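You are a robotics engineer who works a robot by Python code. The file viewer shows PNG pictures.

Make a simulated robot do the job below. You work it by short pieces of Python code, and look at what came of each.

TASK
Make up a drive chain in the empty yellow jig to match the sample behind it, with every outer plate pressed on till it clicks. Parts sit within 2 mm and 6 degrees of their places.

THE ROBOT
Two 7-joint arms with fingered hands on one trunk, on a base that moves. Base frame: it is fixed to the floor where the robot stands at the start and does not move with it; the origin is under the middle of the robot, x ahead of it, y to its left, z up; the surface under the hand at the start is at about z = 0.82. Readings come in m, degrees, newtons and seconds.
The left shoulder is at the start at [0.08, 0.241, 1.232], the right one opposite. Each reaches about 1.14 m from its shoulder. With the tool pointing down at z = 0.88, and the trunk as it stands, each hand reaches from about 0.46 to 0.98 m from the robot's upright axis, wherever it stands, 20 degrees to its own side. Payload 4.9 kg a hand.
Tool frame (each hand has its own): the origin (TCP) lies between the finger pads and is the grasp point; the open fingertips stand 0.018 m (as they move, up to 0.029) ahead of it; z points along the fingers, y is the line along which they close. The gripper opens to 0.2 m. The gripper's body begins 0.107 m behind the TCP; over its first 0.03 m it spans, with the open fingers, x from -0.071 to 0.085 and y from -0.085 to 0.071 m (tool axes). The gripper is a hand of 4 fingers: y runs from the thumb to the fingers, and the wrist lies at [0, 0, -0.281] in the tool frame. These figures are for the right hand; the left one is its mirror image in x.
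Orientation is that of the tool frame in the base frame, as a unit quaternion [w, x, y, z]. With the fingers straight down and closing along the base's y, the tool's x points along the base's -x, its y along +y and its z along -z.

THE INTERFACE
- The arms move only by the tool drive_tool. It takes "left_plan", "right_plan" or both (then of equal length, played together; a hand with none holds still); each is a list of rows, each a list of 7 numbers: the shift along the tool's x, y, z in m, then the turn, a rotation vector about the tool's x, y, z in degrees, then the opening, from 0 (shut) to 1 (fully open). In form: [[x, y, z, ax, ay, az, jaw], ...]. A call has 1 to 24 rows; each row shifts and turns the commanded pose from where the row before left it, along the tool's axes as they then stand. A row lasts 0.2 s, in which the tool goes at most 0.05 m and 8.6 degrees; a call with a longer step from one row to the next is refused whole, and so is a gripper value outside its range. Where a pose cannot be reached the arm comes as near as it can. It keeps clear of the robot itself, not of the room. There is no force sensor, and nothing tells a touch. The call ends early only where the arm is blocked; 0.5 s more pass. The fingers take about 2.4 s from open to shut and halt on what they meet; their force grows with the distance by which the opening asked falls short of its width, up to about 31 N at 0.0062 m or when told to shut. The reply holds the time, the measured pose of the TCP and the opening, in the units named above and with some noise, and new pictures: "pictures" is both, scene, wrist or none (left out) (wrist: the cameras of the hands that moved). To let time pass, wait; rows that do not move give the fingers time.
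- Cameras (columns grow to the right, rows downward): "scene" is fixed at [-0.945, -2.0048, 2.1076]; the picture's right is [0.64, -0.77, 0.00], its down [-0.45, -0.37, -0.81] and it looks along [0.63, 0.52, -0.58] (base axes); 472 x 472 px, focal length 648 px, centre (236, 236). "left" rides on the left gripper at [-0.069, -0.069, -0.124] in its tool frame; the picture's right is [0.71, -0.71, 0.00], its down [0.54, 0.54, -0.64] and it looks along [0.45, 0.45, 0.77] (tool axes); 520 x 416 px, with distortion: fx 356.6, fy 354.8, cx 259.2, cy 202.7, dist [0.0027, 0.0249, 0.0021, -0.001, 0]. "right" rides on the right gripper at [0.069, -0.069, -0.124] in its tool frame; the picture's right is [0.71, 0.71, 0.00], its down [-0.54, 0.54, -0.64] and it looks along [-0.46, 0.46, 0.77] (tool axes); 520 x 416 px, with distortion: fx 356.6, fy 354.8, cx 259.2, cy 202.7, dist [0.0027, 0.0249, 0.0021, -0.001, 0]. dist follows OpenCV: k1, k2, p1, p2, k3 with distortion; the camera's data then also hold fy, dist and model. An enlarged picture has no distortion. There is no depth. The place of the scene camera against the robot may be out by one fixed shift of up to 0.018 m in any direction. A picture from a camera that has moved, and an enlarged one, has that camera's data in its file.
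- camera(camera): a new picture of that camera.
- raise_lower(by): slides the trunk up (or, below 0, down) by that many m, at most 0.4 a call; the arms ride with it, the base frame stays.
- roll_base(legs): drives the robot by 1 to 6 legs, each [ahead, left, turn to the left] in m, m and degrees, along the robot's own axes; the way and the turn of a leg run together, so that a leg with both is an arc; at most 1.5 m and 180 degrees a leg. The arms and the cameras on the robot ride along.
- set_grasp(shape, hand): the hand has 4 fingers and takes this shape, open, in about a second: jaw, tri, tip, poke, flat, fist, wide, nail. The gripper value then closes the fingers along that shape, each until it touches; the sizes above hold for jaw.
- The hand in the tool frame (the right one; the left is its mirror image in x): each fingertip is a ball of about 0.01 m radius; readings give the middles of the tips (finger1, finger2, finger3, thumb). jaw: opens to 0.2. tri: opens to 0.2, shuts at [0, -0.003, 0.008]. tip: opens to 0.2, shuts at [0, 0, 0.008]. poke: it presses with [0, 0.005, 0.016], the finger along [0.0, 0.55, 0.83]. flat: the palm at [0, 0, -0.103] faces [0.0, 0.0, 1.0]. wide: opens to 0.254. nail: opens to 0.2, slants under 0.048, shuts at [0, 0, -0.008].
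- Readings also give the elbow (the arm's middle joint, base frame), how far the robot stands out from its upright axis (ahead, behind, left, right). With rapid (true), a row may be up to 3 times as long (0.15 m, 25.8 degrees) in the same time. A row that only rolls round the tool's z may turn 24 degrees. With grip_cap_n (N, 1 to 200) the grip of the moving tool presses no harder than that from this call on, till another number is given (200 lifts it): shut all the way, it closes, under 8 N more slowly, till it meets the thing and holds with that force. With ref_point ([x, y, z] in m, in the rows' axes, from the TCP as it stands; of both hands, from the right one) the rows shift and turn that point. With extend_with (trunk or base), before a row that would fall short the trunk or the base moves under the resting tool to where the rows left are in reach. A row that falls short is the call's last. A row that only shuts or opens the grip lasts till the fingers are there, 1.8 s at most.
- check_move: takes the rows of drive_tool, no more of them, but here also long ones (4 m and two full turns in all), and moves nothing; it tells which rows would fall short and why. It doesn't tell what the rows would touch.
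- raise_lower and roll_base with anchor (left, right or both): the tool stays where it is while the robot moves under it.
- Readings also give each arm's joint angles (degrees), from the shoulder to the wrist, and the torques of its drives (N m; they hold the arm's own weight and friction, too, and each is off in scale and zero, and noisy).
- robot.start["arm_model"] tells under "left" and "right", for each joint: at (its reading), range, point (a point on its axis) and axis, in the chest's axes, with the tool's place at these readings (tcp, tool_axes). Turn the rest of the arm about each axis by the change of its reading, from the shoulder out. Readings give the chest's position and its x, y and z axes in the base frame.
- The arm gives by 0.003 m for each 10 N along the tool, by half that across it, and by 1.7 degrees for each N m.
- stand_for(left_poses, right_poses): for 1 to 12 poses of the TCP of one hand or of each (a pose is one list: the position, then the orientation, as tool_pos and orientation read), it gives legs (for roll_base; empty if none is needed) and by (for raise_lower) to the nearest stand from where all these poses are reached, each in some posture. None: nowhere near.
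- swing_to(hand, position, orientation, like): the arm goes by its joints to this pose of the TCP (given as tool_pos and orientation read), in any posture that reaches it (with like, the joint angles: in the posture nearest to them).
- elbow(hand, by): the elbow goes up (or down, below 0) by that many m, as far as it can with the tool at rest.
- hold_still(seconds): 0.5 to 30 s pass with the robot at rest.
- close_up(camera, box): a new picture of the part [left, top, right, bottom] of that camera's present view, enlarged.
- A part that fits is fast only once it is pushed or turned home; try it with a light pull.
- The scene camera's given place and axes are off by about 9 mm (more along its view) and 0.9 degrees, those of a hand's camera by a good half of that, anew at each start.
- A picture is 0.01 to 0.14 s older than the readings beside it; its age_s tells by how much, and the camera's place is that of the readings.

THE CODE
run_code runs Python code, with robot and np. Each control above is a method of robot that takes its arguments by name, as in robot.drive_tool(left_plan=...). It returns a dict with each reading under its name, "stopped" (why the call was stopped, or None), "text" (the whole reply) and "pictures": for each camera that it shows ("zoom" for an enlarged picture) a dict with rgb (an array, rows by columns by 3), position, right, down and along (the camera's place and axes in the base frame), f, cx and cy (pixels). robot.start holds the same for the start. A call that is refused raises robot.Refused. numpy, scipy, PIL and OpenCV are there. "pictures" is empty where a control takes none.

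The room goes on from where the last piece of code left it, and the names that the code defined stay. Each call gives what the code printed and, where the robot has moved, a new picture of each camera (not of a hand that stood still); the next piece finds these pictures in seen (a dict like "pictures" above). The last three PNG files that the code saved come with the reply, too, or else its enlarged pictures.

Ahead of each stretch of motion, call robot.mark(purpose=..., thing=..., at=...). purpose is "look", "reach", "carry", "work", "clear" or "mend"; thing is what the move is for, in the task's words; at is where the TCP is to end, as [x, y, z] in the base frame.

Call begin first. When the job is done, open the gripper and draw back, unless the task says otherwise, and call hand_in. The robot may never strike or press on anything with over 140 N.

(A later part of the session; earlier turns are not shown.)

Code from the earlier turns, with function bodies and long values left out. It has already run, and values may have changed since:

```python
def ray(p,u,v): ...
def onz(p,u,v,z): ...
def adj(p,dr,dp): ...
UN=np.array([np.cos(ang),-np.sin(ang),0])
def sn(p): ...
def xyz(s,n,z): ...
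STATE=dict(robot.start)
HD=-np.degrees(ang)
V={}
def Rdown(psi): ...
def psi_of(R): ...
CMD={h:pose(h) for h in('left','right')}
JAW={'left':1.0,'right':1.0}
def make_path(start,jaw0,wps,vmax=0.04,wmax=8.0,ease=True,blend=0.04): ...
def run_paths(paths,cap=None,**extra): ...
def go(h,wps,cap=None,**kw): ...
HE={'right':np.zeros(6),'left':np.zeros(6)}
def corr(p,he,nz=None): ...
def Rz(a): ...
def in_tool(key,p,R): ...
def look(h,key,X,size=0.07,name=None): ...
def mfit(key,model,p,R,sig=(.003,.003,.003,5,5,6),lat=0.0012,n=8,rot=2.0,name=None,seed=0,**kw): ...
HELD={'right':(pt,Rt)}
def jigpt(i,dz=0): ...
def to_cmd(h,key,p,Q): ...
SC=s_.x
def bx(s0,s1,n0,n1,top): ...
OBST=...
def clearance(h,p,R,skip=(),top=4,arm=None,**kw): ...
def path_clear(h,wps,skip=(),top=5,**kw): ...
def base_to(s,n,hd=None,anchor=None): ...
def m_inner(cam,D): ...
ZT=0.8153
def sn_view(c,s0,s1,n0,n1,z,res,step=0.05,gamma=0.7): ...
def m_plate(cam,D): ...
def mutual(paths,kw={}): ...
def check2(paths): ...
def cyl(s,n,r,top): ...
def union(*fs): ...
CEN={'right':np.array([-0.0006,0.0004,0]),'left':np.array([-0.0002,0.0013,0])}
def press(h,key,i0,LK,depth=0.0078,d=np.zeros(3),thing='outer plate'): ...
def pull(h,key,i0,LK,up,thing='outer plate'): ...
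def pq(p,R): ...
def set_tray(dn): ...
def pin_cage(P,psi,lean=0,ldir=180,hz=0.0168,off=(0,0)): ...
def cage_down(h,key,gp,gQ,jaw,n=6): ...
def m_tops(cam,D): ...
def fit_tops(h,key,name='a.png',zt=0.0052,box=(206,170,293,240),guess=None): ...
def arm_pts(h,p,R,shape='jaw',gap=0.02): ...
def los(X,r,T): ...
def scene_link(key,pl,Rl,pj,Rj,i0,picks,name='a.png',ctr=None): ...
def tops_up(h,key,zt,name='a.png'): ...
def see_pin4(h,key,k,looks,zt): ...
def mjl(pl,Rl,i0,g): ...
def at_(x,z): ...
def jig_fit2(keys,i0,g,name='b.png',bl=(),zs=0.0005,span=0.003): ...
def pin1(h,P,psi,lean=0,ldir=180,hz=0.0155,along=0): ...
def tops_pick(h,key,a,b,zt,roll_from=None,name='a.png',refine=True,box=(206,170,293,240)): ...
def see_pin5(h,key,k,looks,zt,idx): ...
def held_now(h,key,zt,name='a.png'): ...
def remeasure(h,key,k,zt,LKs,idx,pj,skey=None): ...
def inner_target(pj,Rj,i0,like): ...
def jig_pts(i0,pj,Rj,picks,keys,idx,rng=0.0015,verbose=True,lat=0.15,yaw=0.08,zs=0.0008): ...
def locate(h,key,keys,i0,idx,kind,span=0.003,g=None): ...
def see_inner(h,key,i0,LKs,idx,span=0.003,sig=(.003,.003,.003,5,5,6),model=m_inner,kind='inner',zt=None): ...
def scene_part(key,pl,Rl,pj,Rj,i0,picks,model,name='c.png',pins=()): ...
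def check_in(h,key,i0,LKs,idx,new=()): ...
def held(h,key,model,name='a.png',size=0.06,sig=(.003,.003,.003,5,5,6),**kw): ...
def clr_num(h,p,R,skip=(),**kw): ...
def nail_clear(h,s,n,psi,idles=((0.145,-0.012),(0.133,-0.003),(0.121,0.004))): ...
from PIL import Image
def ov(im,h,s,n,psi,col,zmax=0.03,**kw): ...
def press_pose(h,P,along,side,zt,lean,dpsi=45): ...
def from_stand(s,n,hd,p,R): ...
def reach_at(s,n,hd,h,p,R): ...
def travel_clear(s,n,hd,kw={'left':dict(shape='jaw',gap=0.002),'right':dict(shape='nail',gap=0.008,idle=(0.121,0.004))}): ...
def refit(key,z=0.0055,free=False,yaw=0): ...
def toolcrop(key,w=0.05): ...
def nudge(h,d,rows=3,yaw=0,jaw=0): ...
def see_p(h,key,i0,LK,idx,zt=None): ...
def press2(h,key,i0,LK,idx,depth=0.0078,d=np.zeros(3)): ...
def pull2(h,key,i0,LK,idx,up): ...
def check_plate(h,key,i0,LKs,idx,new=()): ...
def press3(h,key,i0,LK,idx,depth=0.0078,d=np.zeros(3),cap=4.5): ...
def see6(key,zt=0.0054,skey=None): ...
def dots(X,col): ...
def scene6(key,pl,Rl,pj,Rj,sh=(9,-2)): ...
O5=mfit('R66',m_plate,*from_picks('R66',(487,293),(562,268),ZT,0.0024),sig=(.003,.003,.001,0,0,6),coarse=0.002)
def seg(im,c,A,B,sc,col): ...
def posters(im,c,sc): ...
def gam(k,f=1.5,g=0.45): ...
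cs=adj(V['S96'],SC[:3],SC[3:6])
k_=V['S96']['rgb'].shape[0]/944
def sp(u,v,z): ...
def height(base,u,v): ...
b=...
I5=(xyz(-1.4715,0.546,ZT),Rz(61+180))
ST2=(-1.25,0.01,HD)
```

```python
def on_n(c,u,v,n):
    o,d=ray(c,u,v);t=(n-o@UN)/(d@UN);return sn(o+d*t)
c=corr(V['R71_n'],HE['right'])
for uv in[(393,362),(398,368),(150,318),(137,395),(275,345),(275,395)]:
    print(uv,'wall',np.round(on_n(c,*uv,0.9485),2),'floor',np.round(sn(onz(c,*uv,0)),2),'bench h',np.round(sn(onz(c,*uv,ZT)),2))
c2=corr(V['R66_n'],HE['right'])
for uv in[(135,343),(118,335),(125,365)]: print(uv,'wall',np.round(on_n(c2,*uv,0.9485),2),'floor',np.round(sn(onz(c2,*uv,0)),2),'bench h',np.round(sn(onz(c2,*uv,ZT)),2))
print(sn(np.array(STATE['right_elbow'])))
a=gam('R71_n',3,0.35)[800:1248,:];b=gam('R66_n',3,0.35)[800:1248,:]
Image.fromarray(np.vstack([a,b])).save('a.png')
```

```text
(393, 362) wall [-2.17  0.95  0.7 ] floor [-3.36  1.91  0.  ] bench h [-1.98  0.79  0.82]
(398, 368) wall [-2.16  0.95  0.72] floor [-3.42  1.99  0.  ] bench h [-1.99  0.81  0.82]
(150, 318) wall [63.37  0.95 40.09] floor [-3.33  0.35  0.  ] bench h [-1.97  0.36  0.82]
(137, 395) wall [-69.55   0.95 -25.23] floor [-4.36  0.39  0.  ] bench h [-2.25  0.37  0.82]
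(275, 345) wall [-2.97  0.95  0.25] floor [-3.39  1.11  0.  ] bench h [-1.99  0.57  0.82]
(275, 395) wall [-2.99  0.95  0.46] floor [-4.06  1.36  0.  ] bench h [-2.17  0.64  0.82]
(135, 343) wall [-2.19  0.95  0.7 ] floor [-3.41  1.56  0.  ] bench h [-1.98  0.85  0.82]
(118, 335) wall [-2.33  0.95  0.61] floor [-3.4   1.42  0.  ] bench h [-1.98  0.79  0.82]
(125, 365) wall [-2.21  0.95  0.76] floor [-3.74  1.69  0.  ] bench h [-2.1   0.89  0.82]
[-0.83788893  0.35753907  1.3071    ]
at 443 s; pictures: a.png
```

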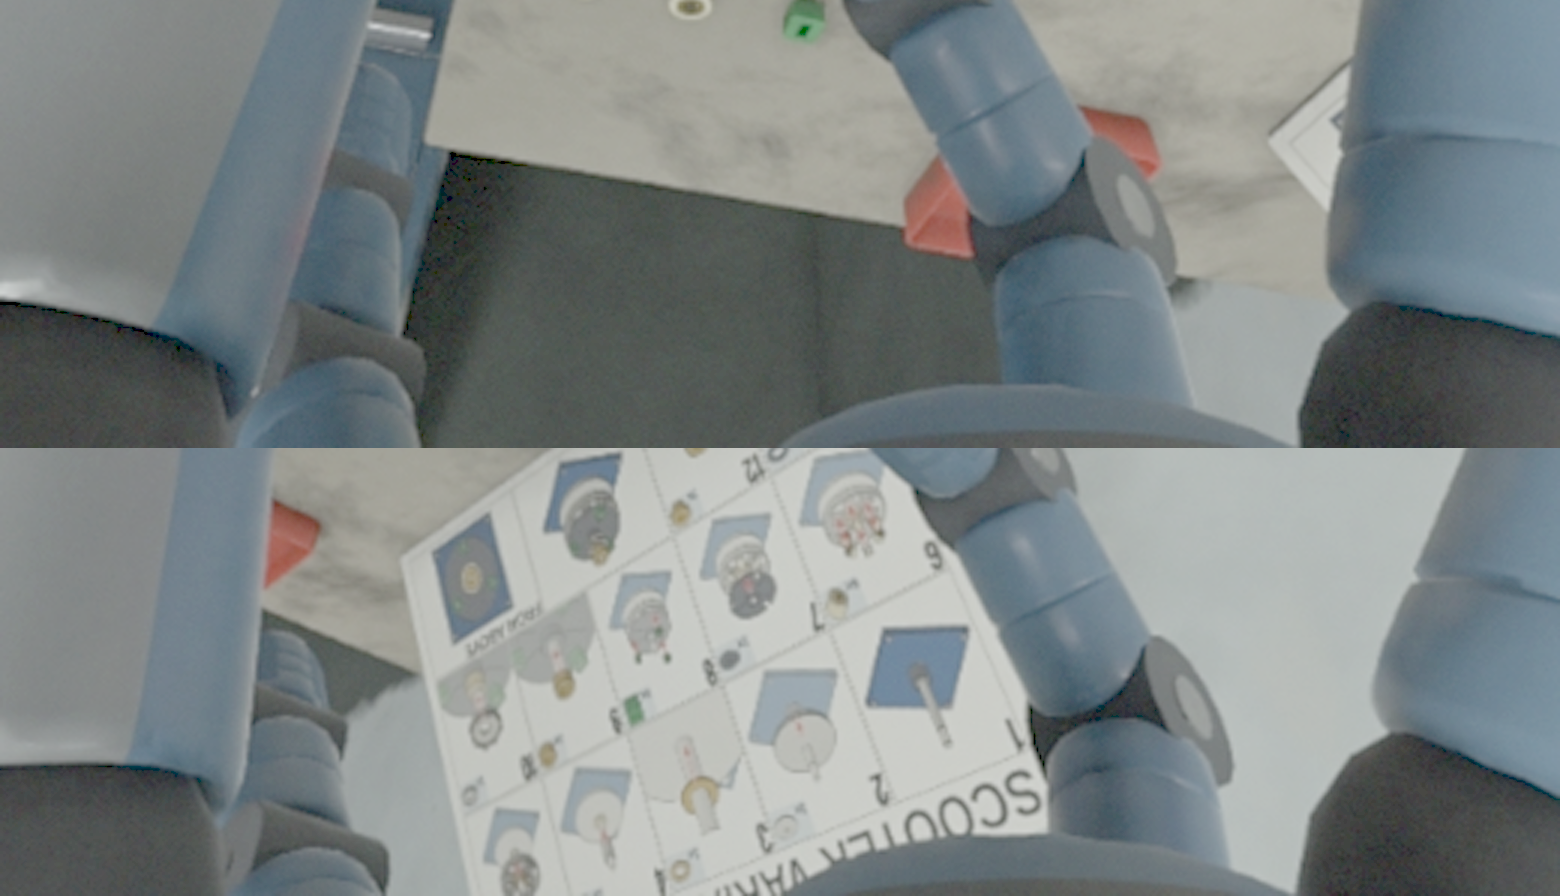

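```python
c1=corr(V['R71_n'],HE['right']);c2=corr(V['R67k_n'],HE['right'])
def sz_line(c,u,v):
    o,d=ray(c,u,v);return sn(o),sn(d)
for (a,b) in [((135,277),(250,400)),((10,215),(230,360))]:
    (o1,d1),(o2,d2)=sz_line(c1,*a),sz_line(c2,*b)
    t=np.linalg.solve(np.array([d1[[0,2]],-d2[[0,2]]]).T,(o2-o1)[[0,2]]);print(np.round(o1+d1*t[0],3),np.round(o2+d2*t[1],3))
Image.fromarray(np.hstack([gam('R71_n',3,0.4)[500:1248,:700],gam('R67k_n',3,0.4)[500:1248,300:1100]])).save('a.png')
```

```text
[-2.511  0.274  0.348] [-2.511 -0.111  0.348]
[-2.605 -0.235  0.106] [-2.605 -0.256  0.106]
at 443 s; pictures: a.png
```

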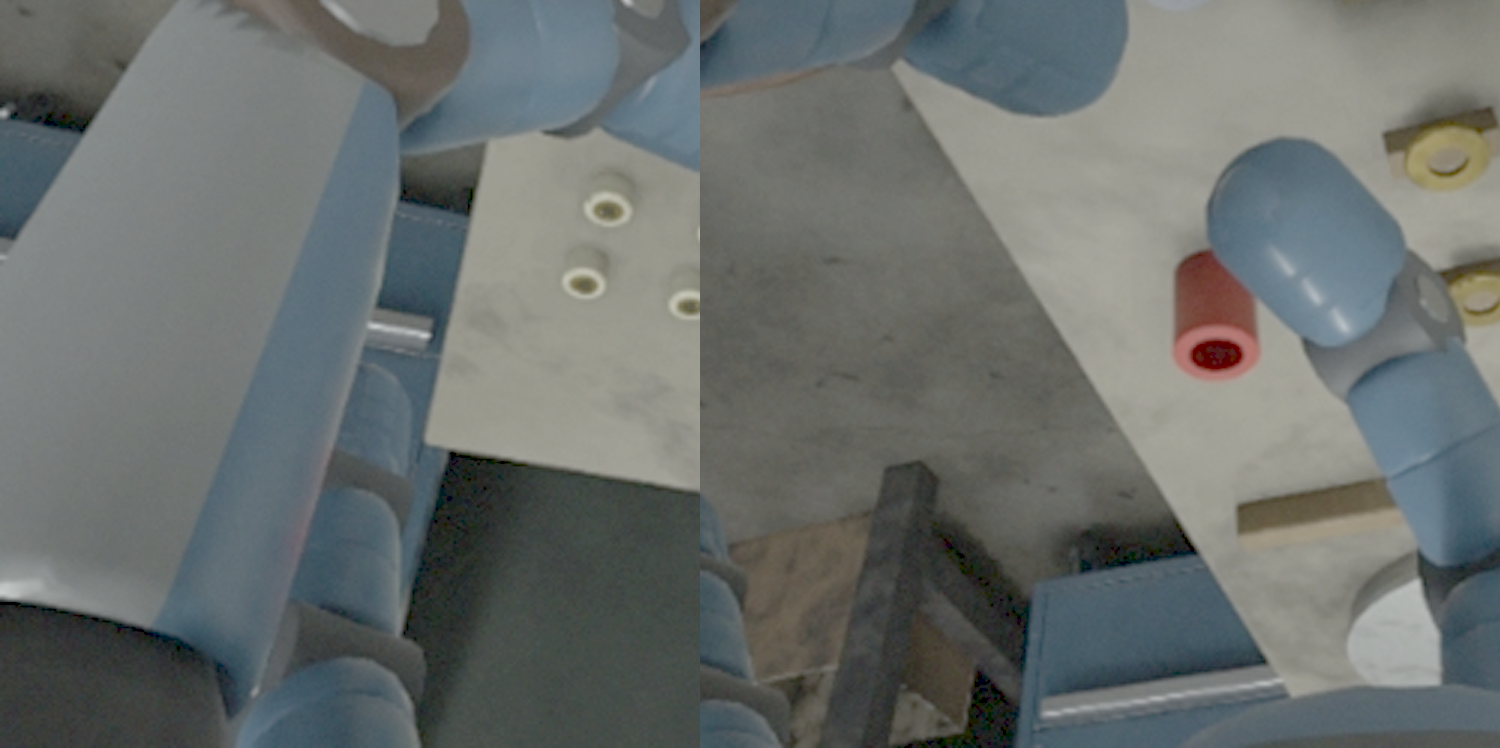

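```python
print('rack foot',np.round(sn(onz(c2,170,322,0)),2))
OBST['cabinet']=bx(-3.0,-2.25,-1.5,0.4,2.0)
ST2=(-1.27,0.01,HD)
travel_clear(*ST2,kw={'left':dict(shape='jaw',gap=0.036),'right':dict(shape='nail',gap=0.026)})
r=base_to(*ST2);print(r['stopped'])
for hh,k in(('left','L96_n'),('right','R101_n')):
    c=robot.camera(camera=hh)['pictures'][hh];c['state']=dict(STATE);V[k]=c;print(hh,sn(CMD[hh][0]),psi_of(CMD[hh][1]))
```

```text
rack foot [-2.34 -0.48 -0.  ]
left axle 59 hub 119 purple 139 jig pins 157
right axle 42 axle2 56 hub 110 purple 130
leg [-0.063 -1.04  -5.917]
base [-1.247  0.002  0.   ] -18.9 t 448.6
None
left [-1.20891055  0.52975799  1.02892496] -74.04869708118426
right [-1.53103401  0.49434173  1.00020523] 63.85264157376546
at 449 s; pictures: scene, right, left
```

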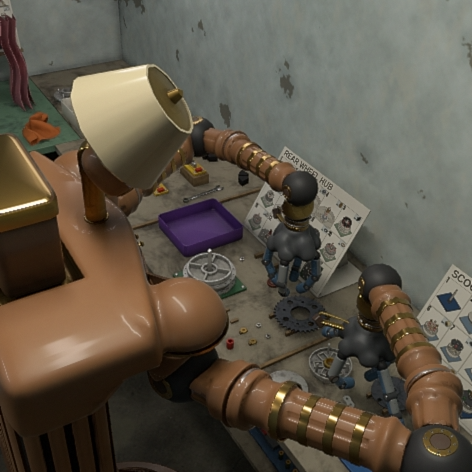

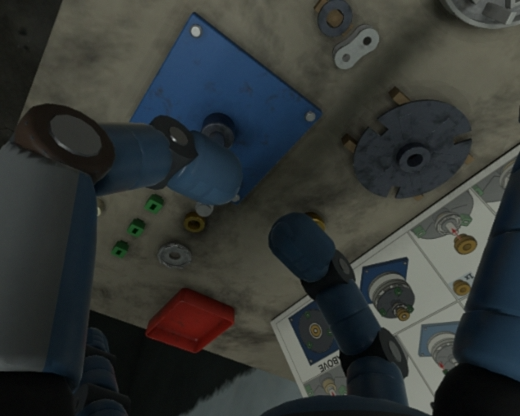

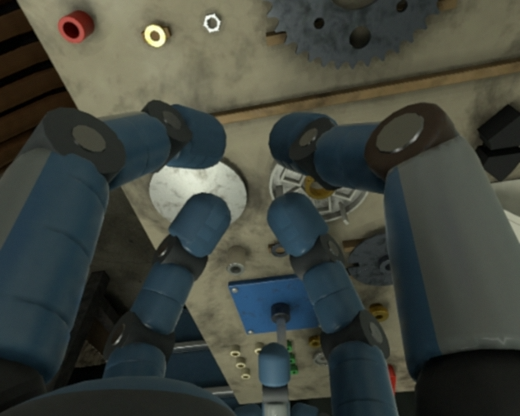

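```python
look('right','R101',xyz(-1.47,0.535,ZT+0.007),0.09,'b.png')
c=corr(V['R101_n'],HE['right']);a=onz(c,346,56,ZT+0.0144);b=onz(c,367,40,ZT+0.0144);print(sn(a),sn(b))
I5=mfit('R101',m_inner,(a+b)/2-[0,0,0.0144],Rz(np.degrees(np.arctan2(*(b-a)[[1,0]]))),sig=(.003,.003,.001,0,0,6),coarse=0.003,name='a.png')
print('washer',sn(onz(c,335,18,ZT+0.008)),'blue',sn(onz(c,322,112,ZT+0.008)),'vrest',sn(onz(c,393,90,ZT)),'strip',sn(onz(corr(V['L96_n'],HE['left']),240,112,ZT+0.01)))
```

```text
[-1.47885565  0.54329569  0.8297    ] [-1.46060182  0.5475119   0.8297    ]
score 0.88 fit ['R101'] sn [-1.4704  0.5463  0.8153] psi 60.53 tilt [0. 0.] inl 194/195 sd [0.12 0.06 0.35 0.13] {}
washer [-1.46484405  0.51847048  0.8233    ] blue [-1.52710508  0.56425756  0.8233    ] vrest [-1.47568976  0.60354618  0.8153    ] strip [-1.25895356  0.50550646  0.8253    ]
at 449 s; pictures: b.png, a.png
```

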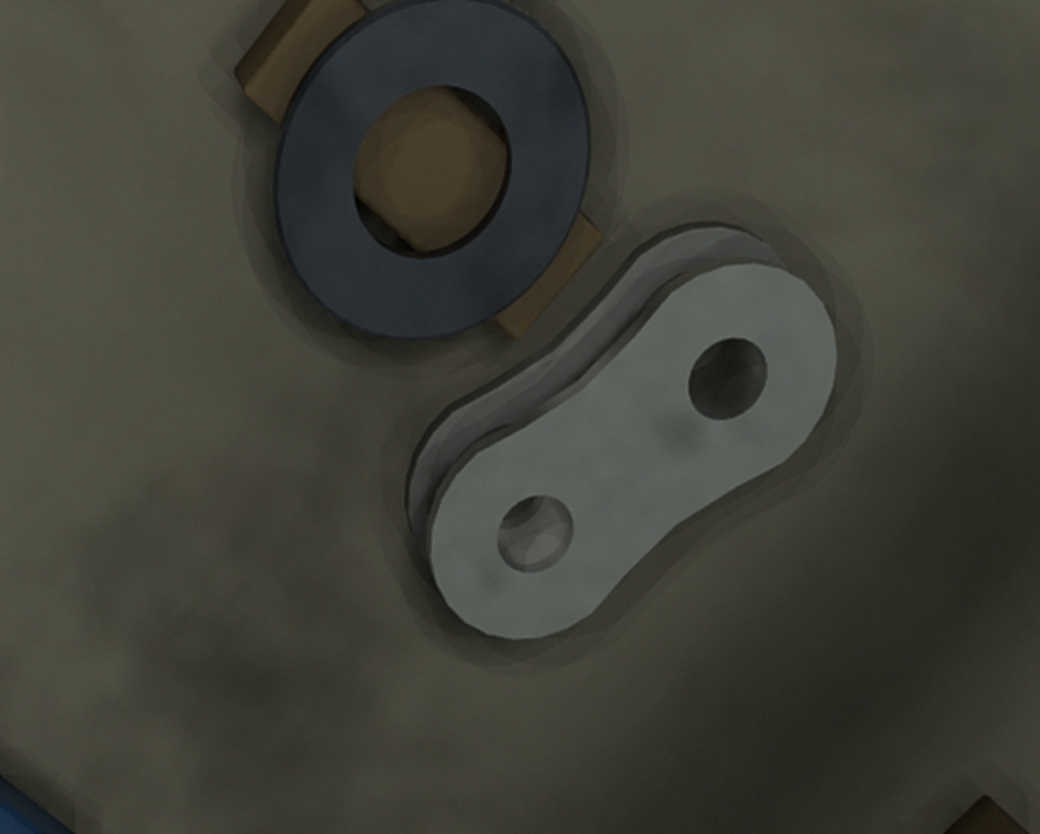

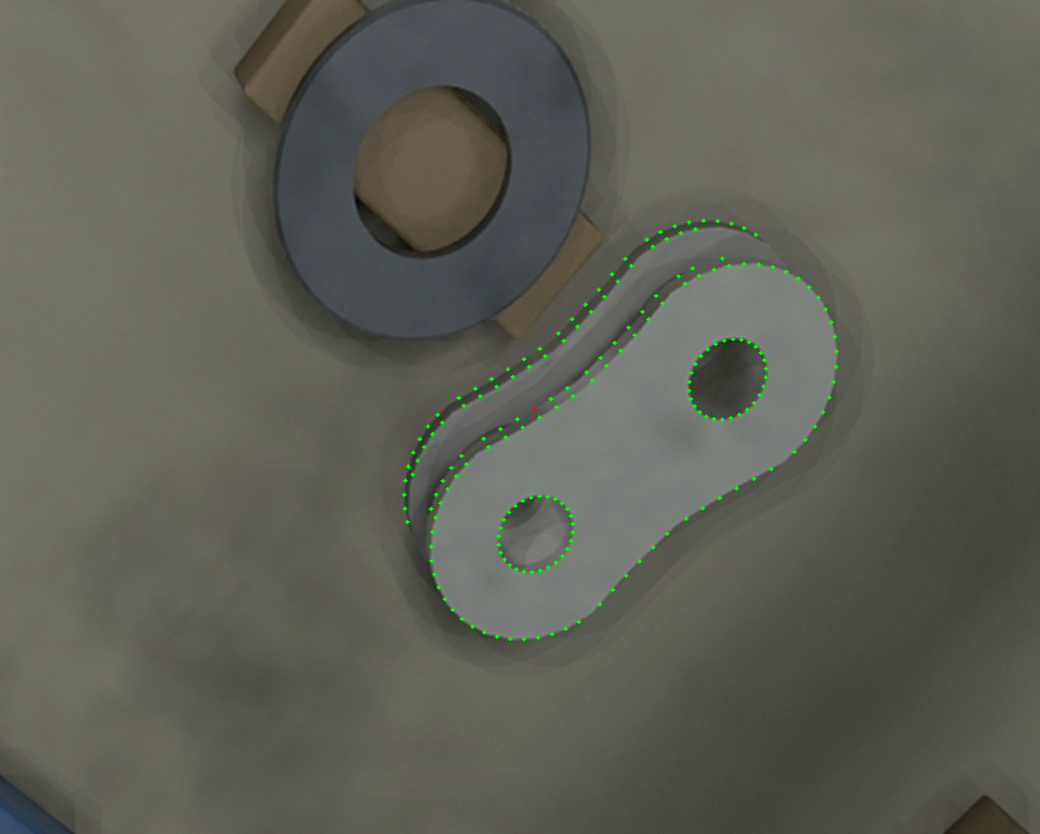

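```python
I5=(I5[0],I5[1]@Rz(180))
def cage_at(P,zt,h='left',dpsi=45):
    Q=Rdown(psi_of(P[1])+dpsi);return P[0]-Q@(np.array([0,0.0012,zt])),Q
gp,gQ=cage_at(I5,0.033)
wl=[(xyz(-1.25,0.535,1.02),gQ,0.18,0.015),(gp+[0,0,0.10],gQ,0.18,0.03),(gp+[0,0,0.018],gQ,0.18,0.02)]
wr=[(xyz(-1.68,0.45,1.02),Rdown(100),0.13),(xyz(-1.74,0.43,1.03),Rdown(165),0.13)]
pl_=make_path(CMD['left'],JAW['left'],wl);pr_=make_path(CMD['right'],JAW['right'],wr)
m_=mutual({'left':pl_,'right':pr_},{'left':dict(shape='jaw'),'right':dict(shape='nail')});print(len(pl_),len(pr_),m_)
print(path_clear('left',wl,shape='jaw'),path_clear('right',wr,shape='nail'));t_=check2({'left':pl_,'right':pr_});print(t_[:100])
assert m_>0.04 and t_.startswith('every')
robot.mark(purpose='reach',thing='inner link',at=list(gp))
r=run_paths({'left':pl_,'right':pr_});h='left'
look(h,'L97',I5[0]+[0,0,0.007],0.09)
I5=mfit('L97',m_inner,*I5,sig=(.003,.003,.002,0,0,4),coarse=0.005,name='a.png');print(np.round(in_tool('L97',*I5)[0]*1e3,2))
```

```text
17 15 0.12648194770515309
17 rows; washer 20 wheel 29 variator 35 blue 35 spacer2 44 15 rows; axle2 61 wheel 143 disc 154 spacer2 160 blue 172
every row is in reach
left fingertips at the last pose, as now bent (base frame): [[0.05, -1.54, 0.8
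left t 452.3 sn [-1.4691  0.5472  0.8656] err mm [ 0.2  0.7 -0.7] deg [ 0.16  0.02 -0.16] gap 0.0369 j [0.0, 83.0, -93.6, 92.5, 82.7, -86.6, -52.8]
right t 452.3 sn [-1.7392  0.4291  1.0298] err mm [-0.6  1.1 -0.2] deg [ 0.1  -0.13 -0.06] gap 0.0274 j [96.4, 91.1, -78.5, 131.3, 98.4, -97.6, -58.1]
score 0.70 fit ['L97'] sn [-1.4683  0.5424  0.815 ] psi -119.17 tilt [0. 0.] inl 149/169 sd [0.07 0.1  0.22 0.18] {}
[-3.34  3.91 50.38]
at 452 s; pictures: scene, right, left, a.png
```

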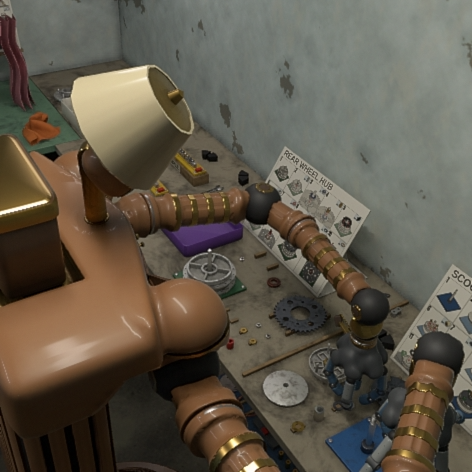

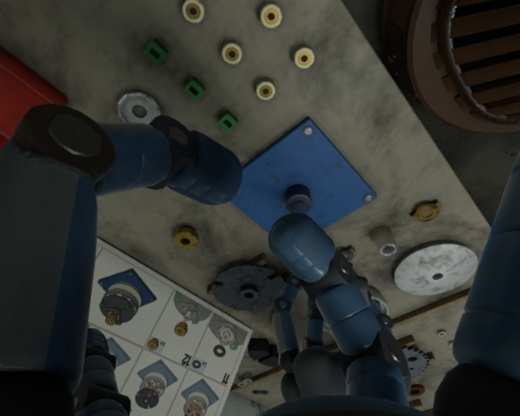

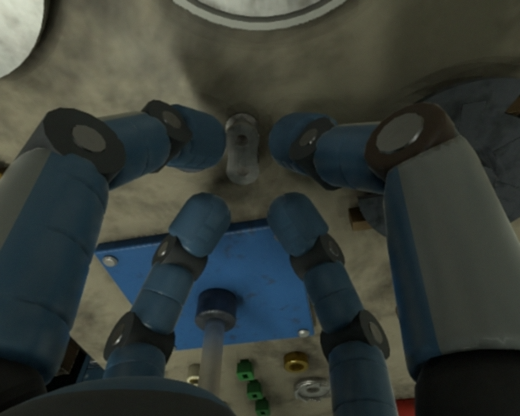

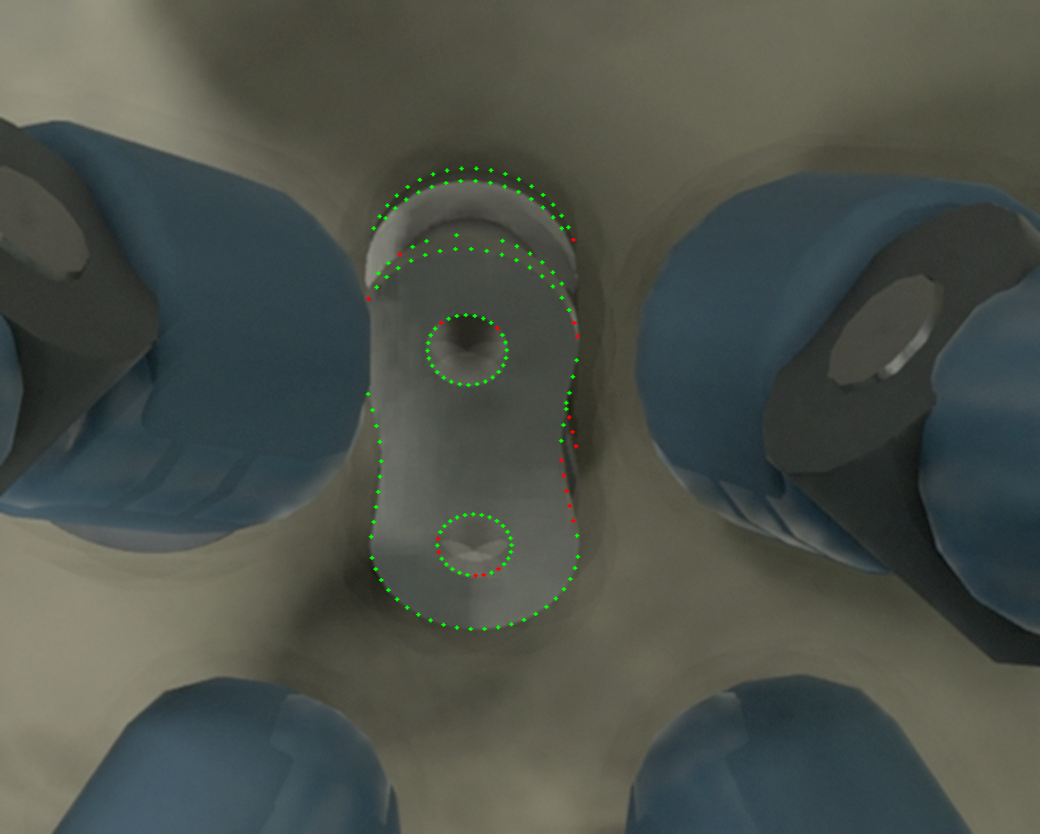

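```python
gp,gQ=cage_at(I5,0.0328);tp,tQ=to_cmd(h,'L97',gp,gQ)
v=I5[1][:,1]*np.sign(I5[1][:,1]@UN);z0=CMD[h][0][2]
path=[(np.r_[tp[:2],z0+(tp[2]-z0)*k],tQ,0.18) for k in (0.25,0.6,0.87,1)]+[(tp+v*d,tQ,0.18) for d in (0.002,0.006,0.011,0.016,0.021,0.0245)]
robot.mark(purpose='work',thing='slide the inner link clear of the washer',at=list(gp+v*0.0245))
r=run_paths({h:path});print(r[h+'_fingertips'])
look(h,'L98',I5[0]+v*0.019+[0,0,0.007],0.09)
I5b=mfit('L98',m_inner,I5[0]+v*0.019,I5[1],sig=(.003,.003,.002,0,0,6),coarse=0.005,name='a.png');print(np.round(in_tool('L98',*I5b)[0]*1e3,2))
```

```text
left t 454.8 sn [-1.4725  0.5675  0.847 ] err mm [ 0.5  0.4 -1.7] deg [0.09 0.03 0.17] gap 0.037 j [-0.6, 81.9, -94.4, 88.7, 81.8, -85.4, -55.3]
[[-0.027, 0.0003, 0.0087], [-0.0002, 0.0288, 0.0075], [0.0266, 0.0, 0.0076], [-0.0008, -0.0276, 0.0084]]
score 0.67 fit ['L98'] sn [-1.4705  0.5582  0.8164] psi -119.24 tilt [0. 0.] inl 135/155 sd [0.08 0.12 0.23 0.2 ] {}
[-4.61  5.58 32.22]
at 455 s; pictures: scene, left, a.png
```

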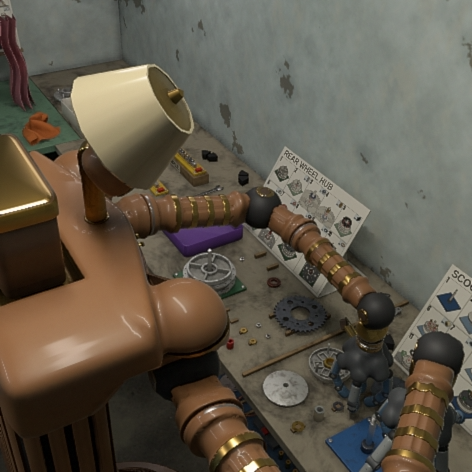

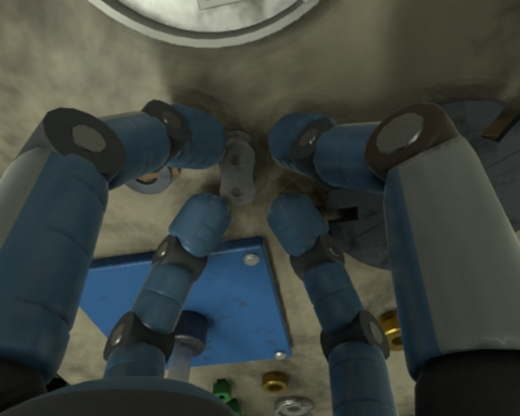

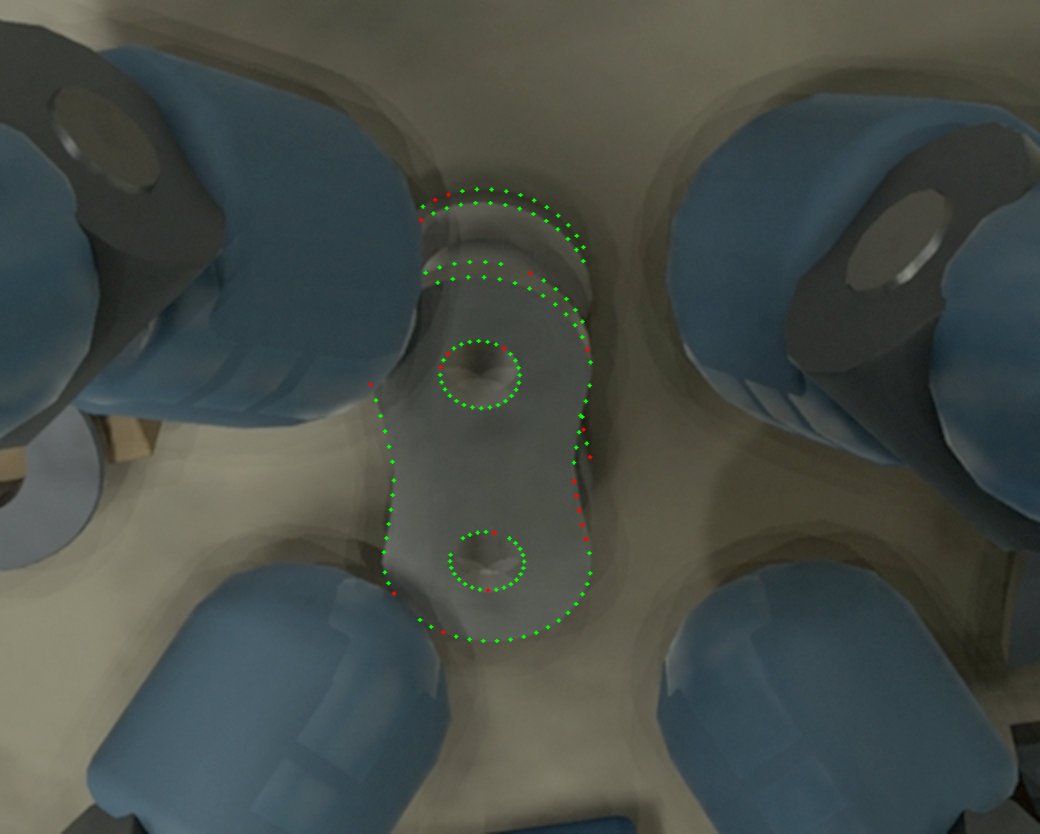

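```python
I5=I5b
gp,gQ=cage_at(I5,0.0228);tp,tQ=to_cmd(h,'L98',gp+v*0.0007,gQ);p0=CMD[h][0]
robot.mark(purpose='reach',thing='inner link',at=list(gp))
path=[(np.r_[p0[:2]+(tp-p0)[:2]*a,p0[2]+(tp[2]-p0[2])*b],tQ,0.18) for a,b in((0.6,0),(1,0.15),(1,0.5),(1,0.8),(1,1))]
r=run_paths({h:path});print(r[h+'_fingertips'])
look(h,'L99',I5[0]+[0,0,0.007],0.08)
I5=mfit('L99',m_inner,*I5,sig=(.003,.003,.002,0,0,4),coarse=0.003,name='a.png');HELD[h]=in_tool('L99',*I5);print(np.round(HELD[h][0]*1e3,2))
```

```text
left t 456.1 sn [-1.4724  0.5615  0.8391] err mm [-0.3 -0.6 -0.2] deg [0.2  0.18 0.37] gap 0.037 j [-0.7, 82.0, -95.5, 89.3, 81.9, -84.4, -54.5]
[[-0.027, 0.0003, 0.0087], [-0.0003, 0.027, 0.008], [0.0266, 0.0, 0.0076], [-0.0008, -0.0276, 0.0084]]
score 0.69 fit ['L99'] sn [-1.4693  0.5591  0.8158] psi -118.85 tilt [0. 0.] inl 160/172 sd [0.06 0.1  0.18 0.17] {}
[-1.65  0.64 23.92]
at 456 s; pictures: scene, left, a.png
```

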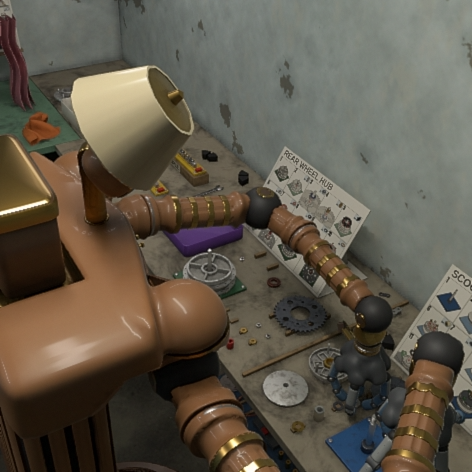

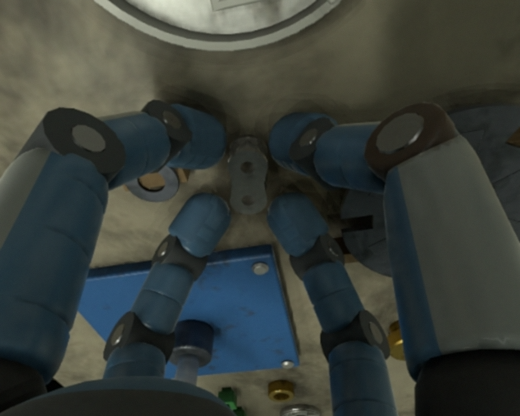

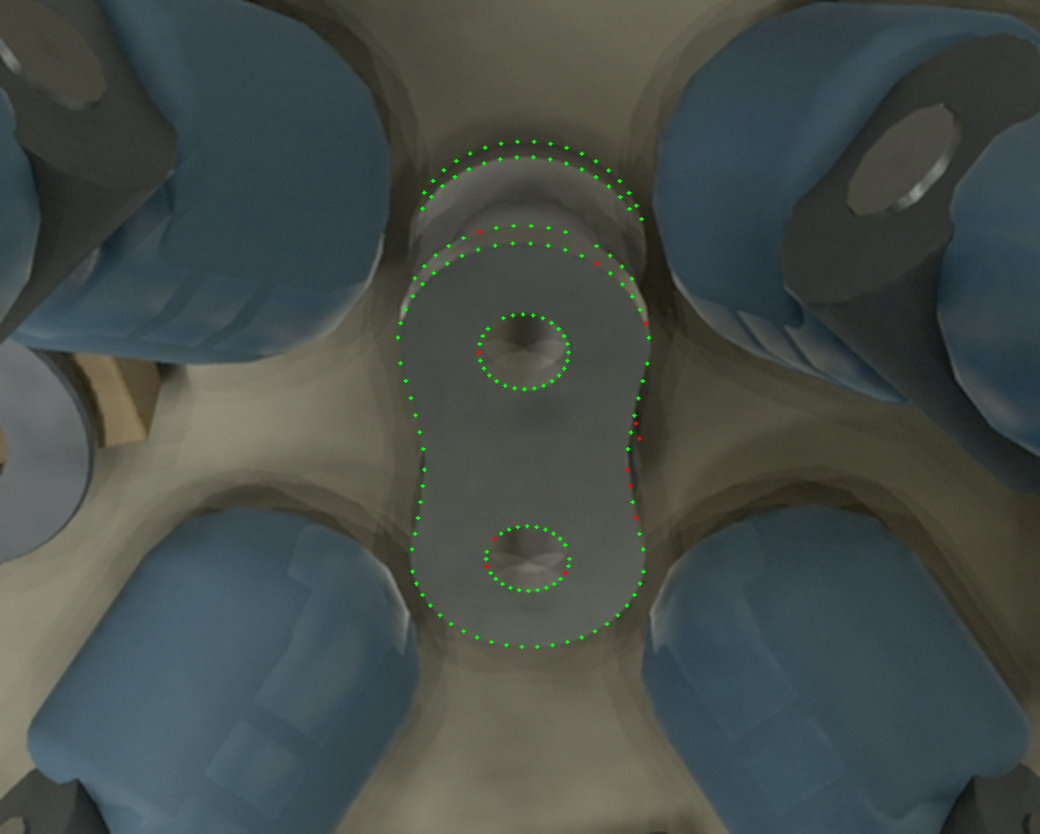

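```python
p,R=CMD[h];p=p+R@np.array([-0.0011,-0.0005,0.0012])
r=run_paths({h:[(p,R,0.18)]+[(p,R,0)]*6},cap=5);print(r[h+'_fingertips'])
robot.mark(purpose='carry',thing='inner link',at=list(jigpt(10.5,0.03)))
r=run_paths({h:[(p+[0,0,z],R,0) for z in (0.005,0.012,0.022,0.034)]});print(r[h+'_fingertips'])
HELD[h]=(np.array([0,0.0012,0.023]),HELD[h][1])
pl,Rl=held(h,'L100',m_inner,size=0.07)
```

```text
left t 457.7 sn [-1.4705  0.5601  0.8383] err mm [-1.1  0.5  0.2] deg [0.13 0.09 0.37] gap 0.026 j [-0.5, 82.0, -95.6, 89.7, 81.7, -84.4, -54.3]
[[-0.0206, 0.0004, 0.0081], [-0.0011, 0.0199, 0.0071], [0.0215, -0.0012, 0.0064], [-0.0003, -0.0214, 0.007]]
left t 458.9 sn [-1.4697  0.5604  0.8706] err mm [-0.6  1.2 -1.5] deg [0.2  0.18 0.37] gap 0.0258 j [-0.1, 83.6, -93.2, 90.7, 83.4, -86.8, -54.0]
[[-0.0198, -0.0001, 0.0073], [-0.0004, 0.0206, 0.0066], [0.0211, -0.0001, 0.0071], [-0.0003, -0.0214, 0.007]]
score 0.80 fit ['L100'] sn [-1.4678  0.5589  0.8512] psi -118.93 tilt [-7.2  0.3] inl 104/108 sd [0.14 0.19 0.25 0.31 0.44 0.23] {}
in tool mm [-2.47 -0.28 21.  ] yaw 44.9 up [ 0.083  0.089 -0.993] pin a top [-7.4  -5.06 -1.31]
at 459 s; pictures: scene, left, a.png
```

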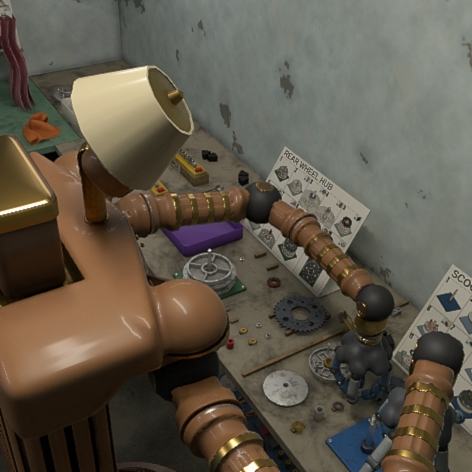

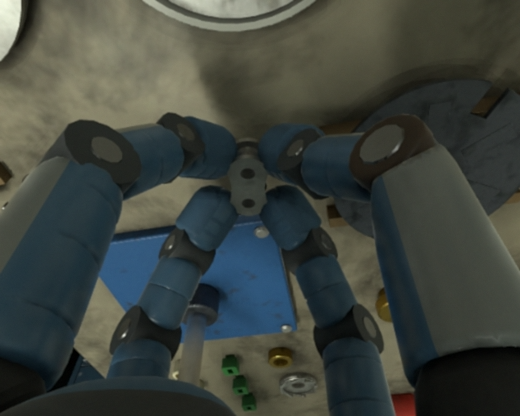

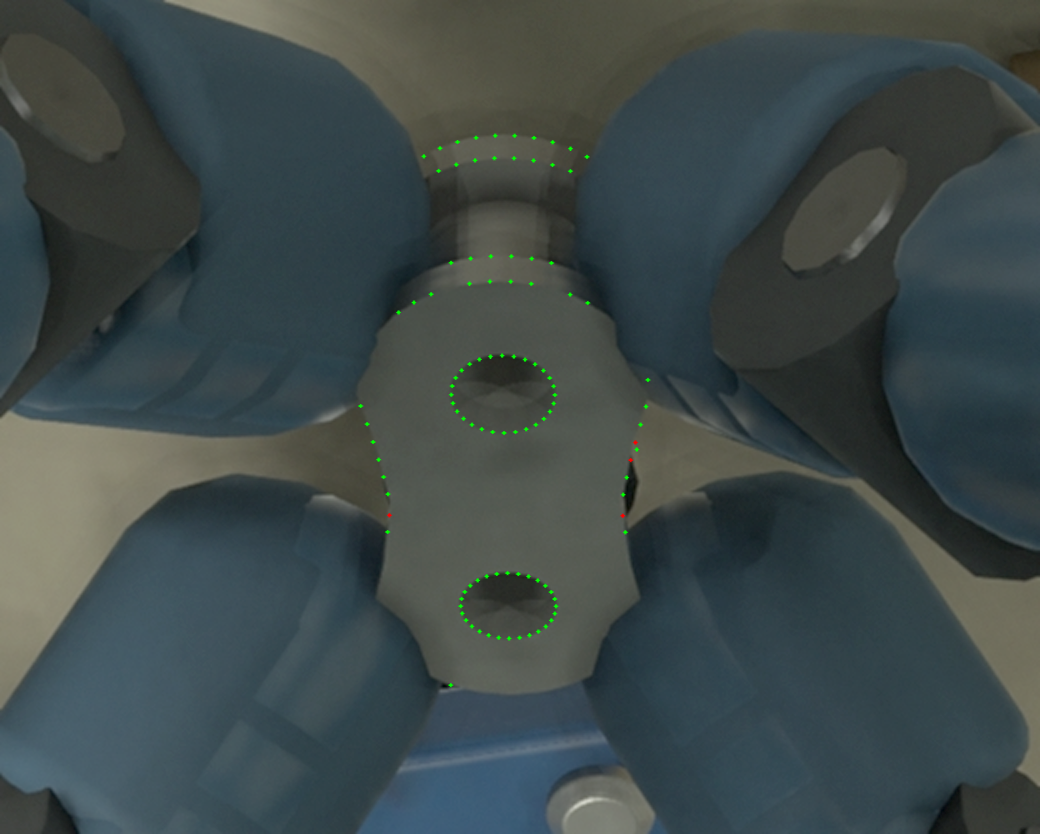

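```python
OBST['foot']=bx(-1.122,-0.694,0.72,0.905,ZT+0.003)
q=sn(O5[0])
for psi in range(208,226,2):
    gp,gQ=xyz(q[0],q[1],ZT+0.0052),Rdown(psi);print(psi,clearance('right',gp,gQ,gap=0.026,shape='nail',idle=(0.145,-0.012),skip=('foot',)),'|',clearance('right',gp,gQ,gap=0.008,shape='nail',idle=(0.134,-0.004),skip=('foot',)))
wr=[(xyz(-1.45,0.52,1.03),Rdown(195),0.13),(xyz(-1.275,0.66,0.94),Rdown(200),0.13),(xyz(-1.262,0.775,0.885),Rdown(202),0.13,0.025)]
wl=[(CMD['left'][0]+xyz(0.02,0,0.10),CMD['left'][1],0,0.03),(xyz(-1.0,0.52,1.04),Rdown(-70),0)]
pl_=make_path(CMD['left'],0,wl);pr_=make_path(CMD['right'],JAW['right'],[(CMD['right'][0]+xyz(0.01,0.003,0),Rdown(185),0.13,0.003)]+wr)
m_=mutual({'left':pl_,'right':pr_},{'left':dict(shape='jaw'),'right':dict(shape='nail')});print(len(pl_),len(pr_),m_)
print(path_clear('left',wl,shape='jaw'),path_clear('right',wr,shape='nail'));t_=check2({'left':pl_,'right':pr_});print(t_[:100])
sv=CMD['right'];CMD['right']=wr[-1][:2];print(path_clear('right',[(xyz(-1.235,0.795,0.872),Rdown(212),0.13,0.01),(xyz(q[0],q[1],0.85),Rdown(215),0.13,0.01)],shape='nail'));CMD['right']=sv
```

```text
208 strip2 -2 table 0 rubber3 26 poster 30 | table -6 strip2 4 rubber3 20 poster 36
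210 strip2 -1 table 0 rubber3 22 poster 32 | table -6 strip2 5 rubber3 16 poster 37
212 table 0 strip2 1 rubber3 18 poster 34 | table -6 strip2 6 rubber3 12 poster 38
214 table 0 strip2 2 rubber3 15 sprocket 33 | table -6 strip2 7 rubber3 9 poster 37
216 table 0 strip2 3 rubber3 11 sprocket 32 | table -6 rubber3 5 strip2 8 poster 36
218 table 0 strip2 4 rubber3 7 sprocket 31 | table -6 rubber3 1 strip2 9 poster 35
220 table 0 rubber3 4 strip2 6 sprocket 30 | table -6 rubber3 -3 strip2 10 poster 34
222 table 0 rubber3 0 strip2 7 sprocket 29 | rubber3 -7 table -6 strip2 11 poster 33
224 rubber3 -3 table 0 strip2 8 sprocket 29 | rubber3 -11 table -6 strip2 12 poster 32
17 24 0.14681912772489492
17 rows; washer 39 variator 43 wheel 44 blue 57 spacer2 73 21 rows; wheel 45 rubber3 48 poster 48 wall 51 strip2 55
every row is in reach
left fingertips at the last pose, as now bent (base frame): [[0.172, -1.093, 1
8 rows; strip2 25 rubber3 26 foot 28 poster 33 wheel 46
at 459 s; pictures: scene
```

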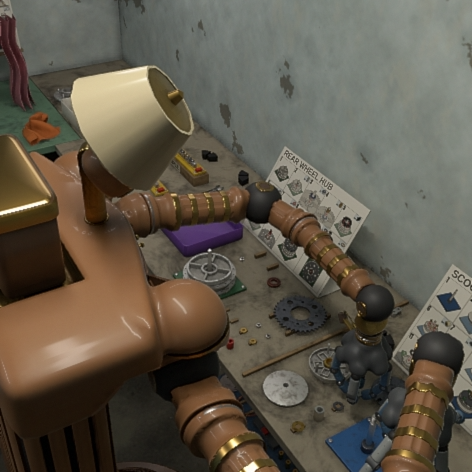

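```python
robot.mark(purpose='reach',thing='outer plate',at=list(O5[0]))
r=run_paths({'left':pl_,'right':pr_});print(r['left_fingertips']);h='right'
look(h,'R102',O5[0],0.09)
O5=mfit('R102',m_plate,O5[0],Rz(231.5),sig=(.003,.003,.002,0,0,4),name='a.png',coarse=0.006)
c=corr(V['R102_n'],HE[h]);im=gam('R102_n',2,0.6);posters(im,c,2);Image.fromarray(im).save('c.png')
s0,s1,n0,n1,res=-1.42,-1.04,0.62,0.96,0.0004
im=sn_view(c,s0,s1,n0,n1,ZT+0.004,res);q=sn(O5[0])
ov(im,'right',q[0],q[1],216,(0,255,0),0.02,gap=0.026,shape='nail',idle=(0.145,-0.012));ov(im,'right',q[0],q[1],216,(255,0,0),0.02,gap=0.008,shape='nail',idle=(0.134,-0.004))
Image.fromarray(im).save('b.png')
```

```text
left t 464.8 sn [-0.9981  0.52    1.0396] err mm [ 0.6  1.8 -0.4] deg [-0.09  0.07 -0.05] gap 0.026 j [62.7, 94.2, -78.7, 130.1, 100.3, -95.7, -73.0]
right t 464.8 sn [-1.2613  0.7737  0.8839] err mm [-1.   1.1 -1.1] deg [ 0.    0.   -0.21] gap 0.0274 j [17.9, 86.3, -93.5, 76.5, 86.9, -85.5, -71.8]
[[-0.0214, -0.0006, 0.0072], [-0.0011, 0.0204, 0.007], [0.0211, -0.0001, 0.0071], [-0.0003, -0.0214, 0.007]]
score 0.86 fit ['R102'] sn [-1.2153  0.7986  0.8158] psi -128.58 tilt [0. 0.] inl 76/80 sd [0.26 0.49 0.62 0.31] {}
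at 465 s; pictures: scene, right, left, a.png, c.png, b.png
```

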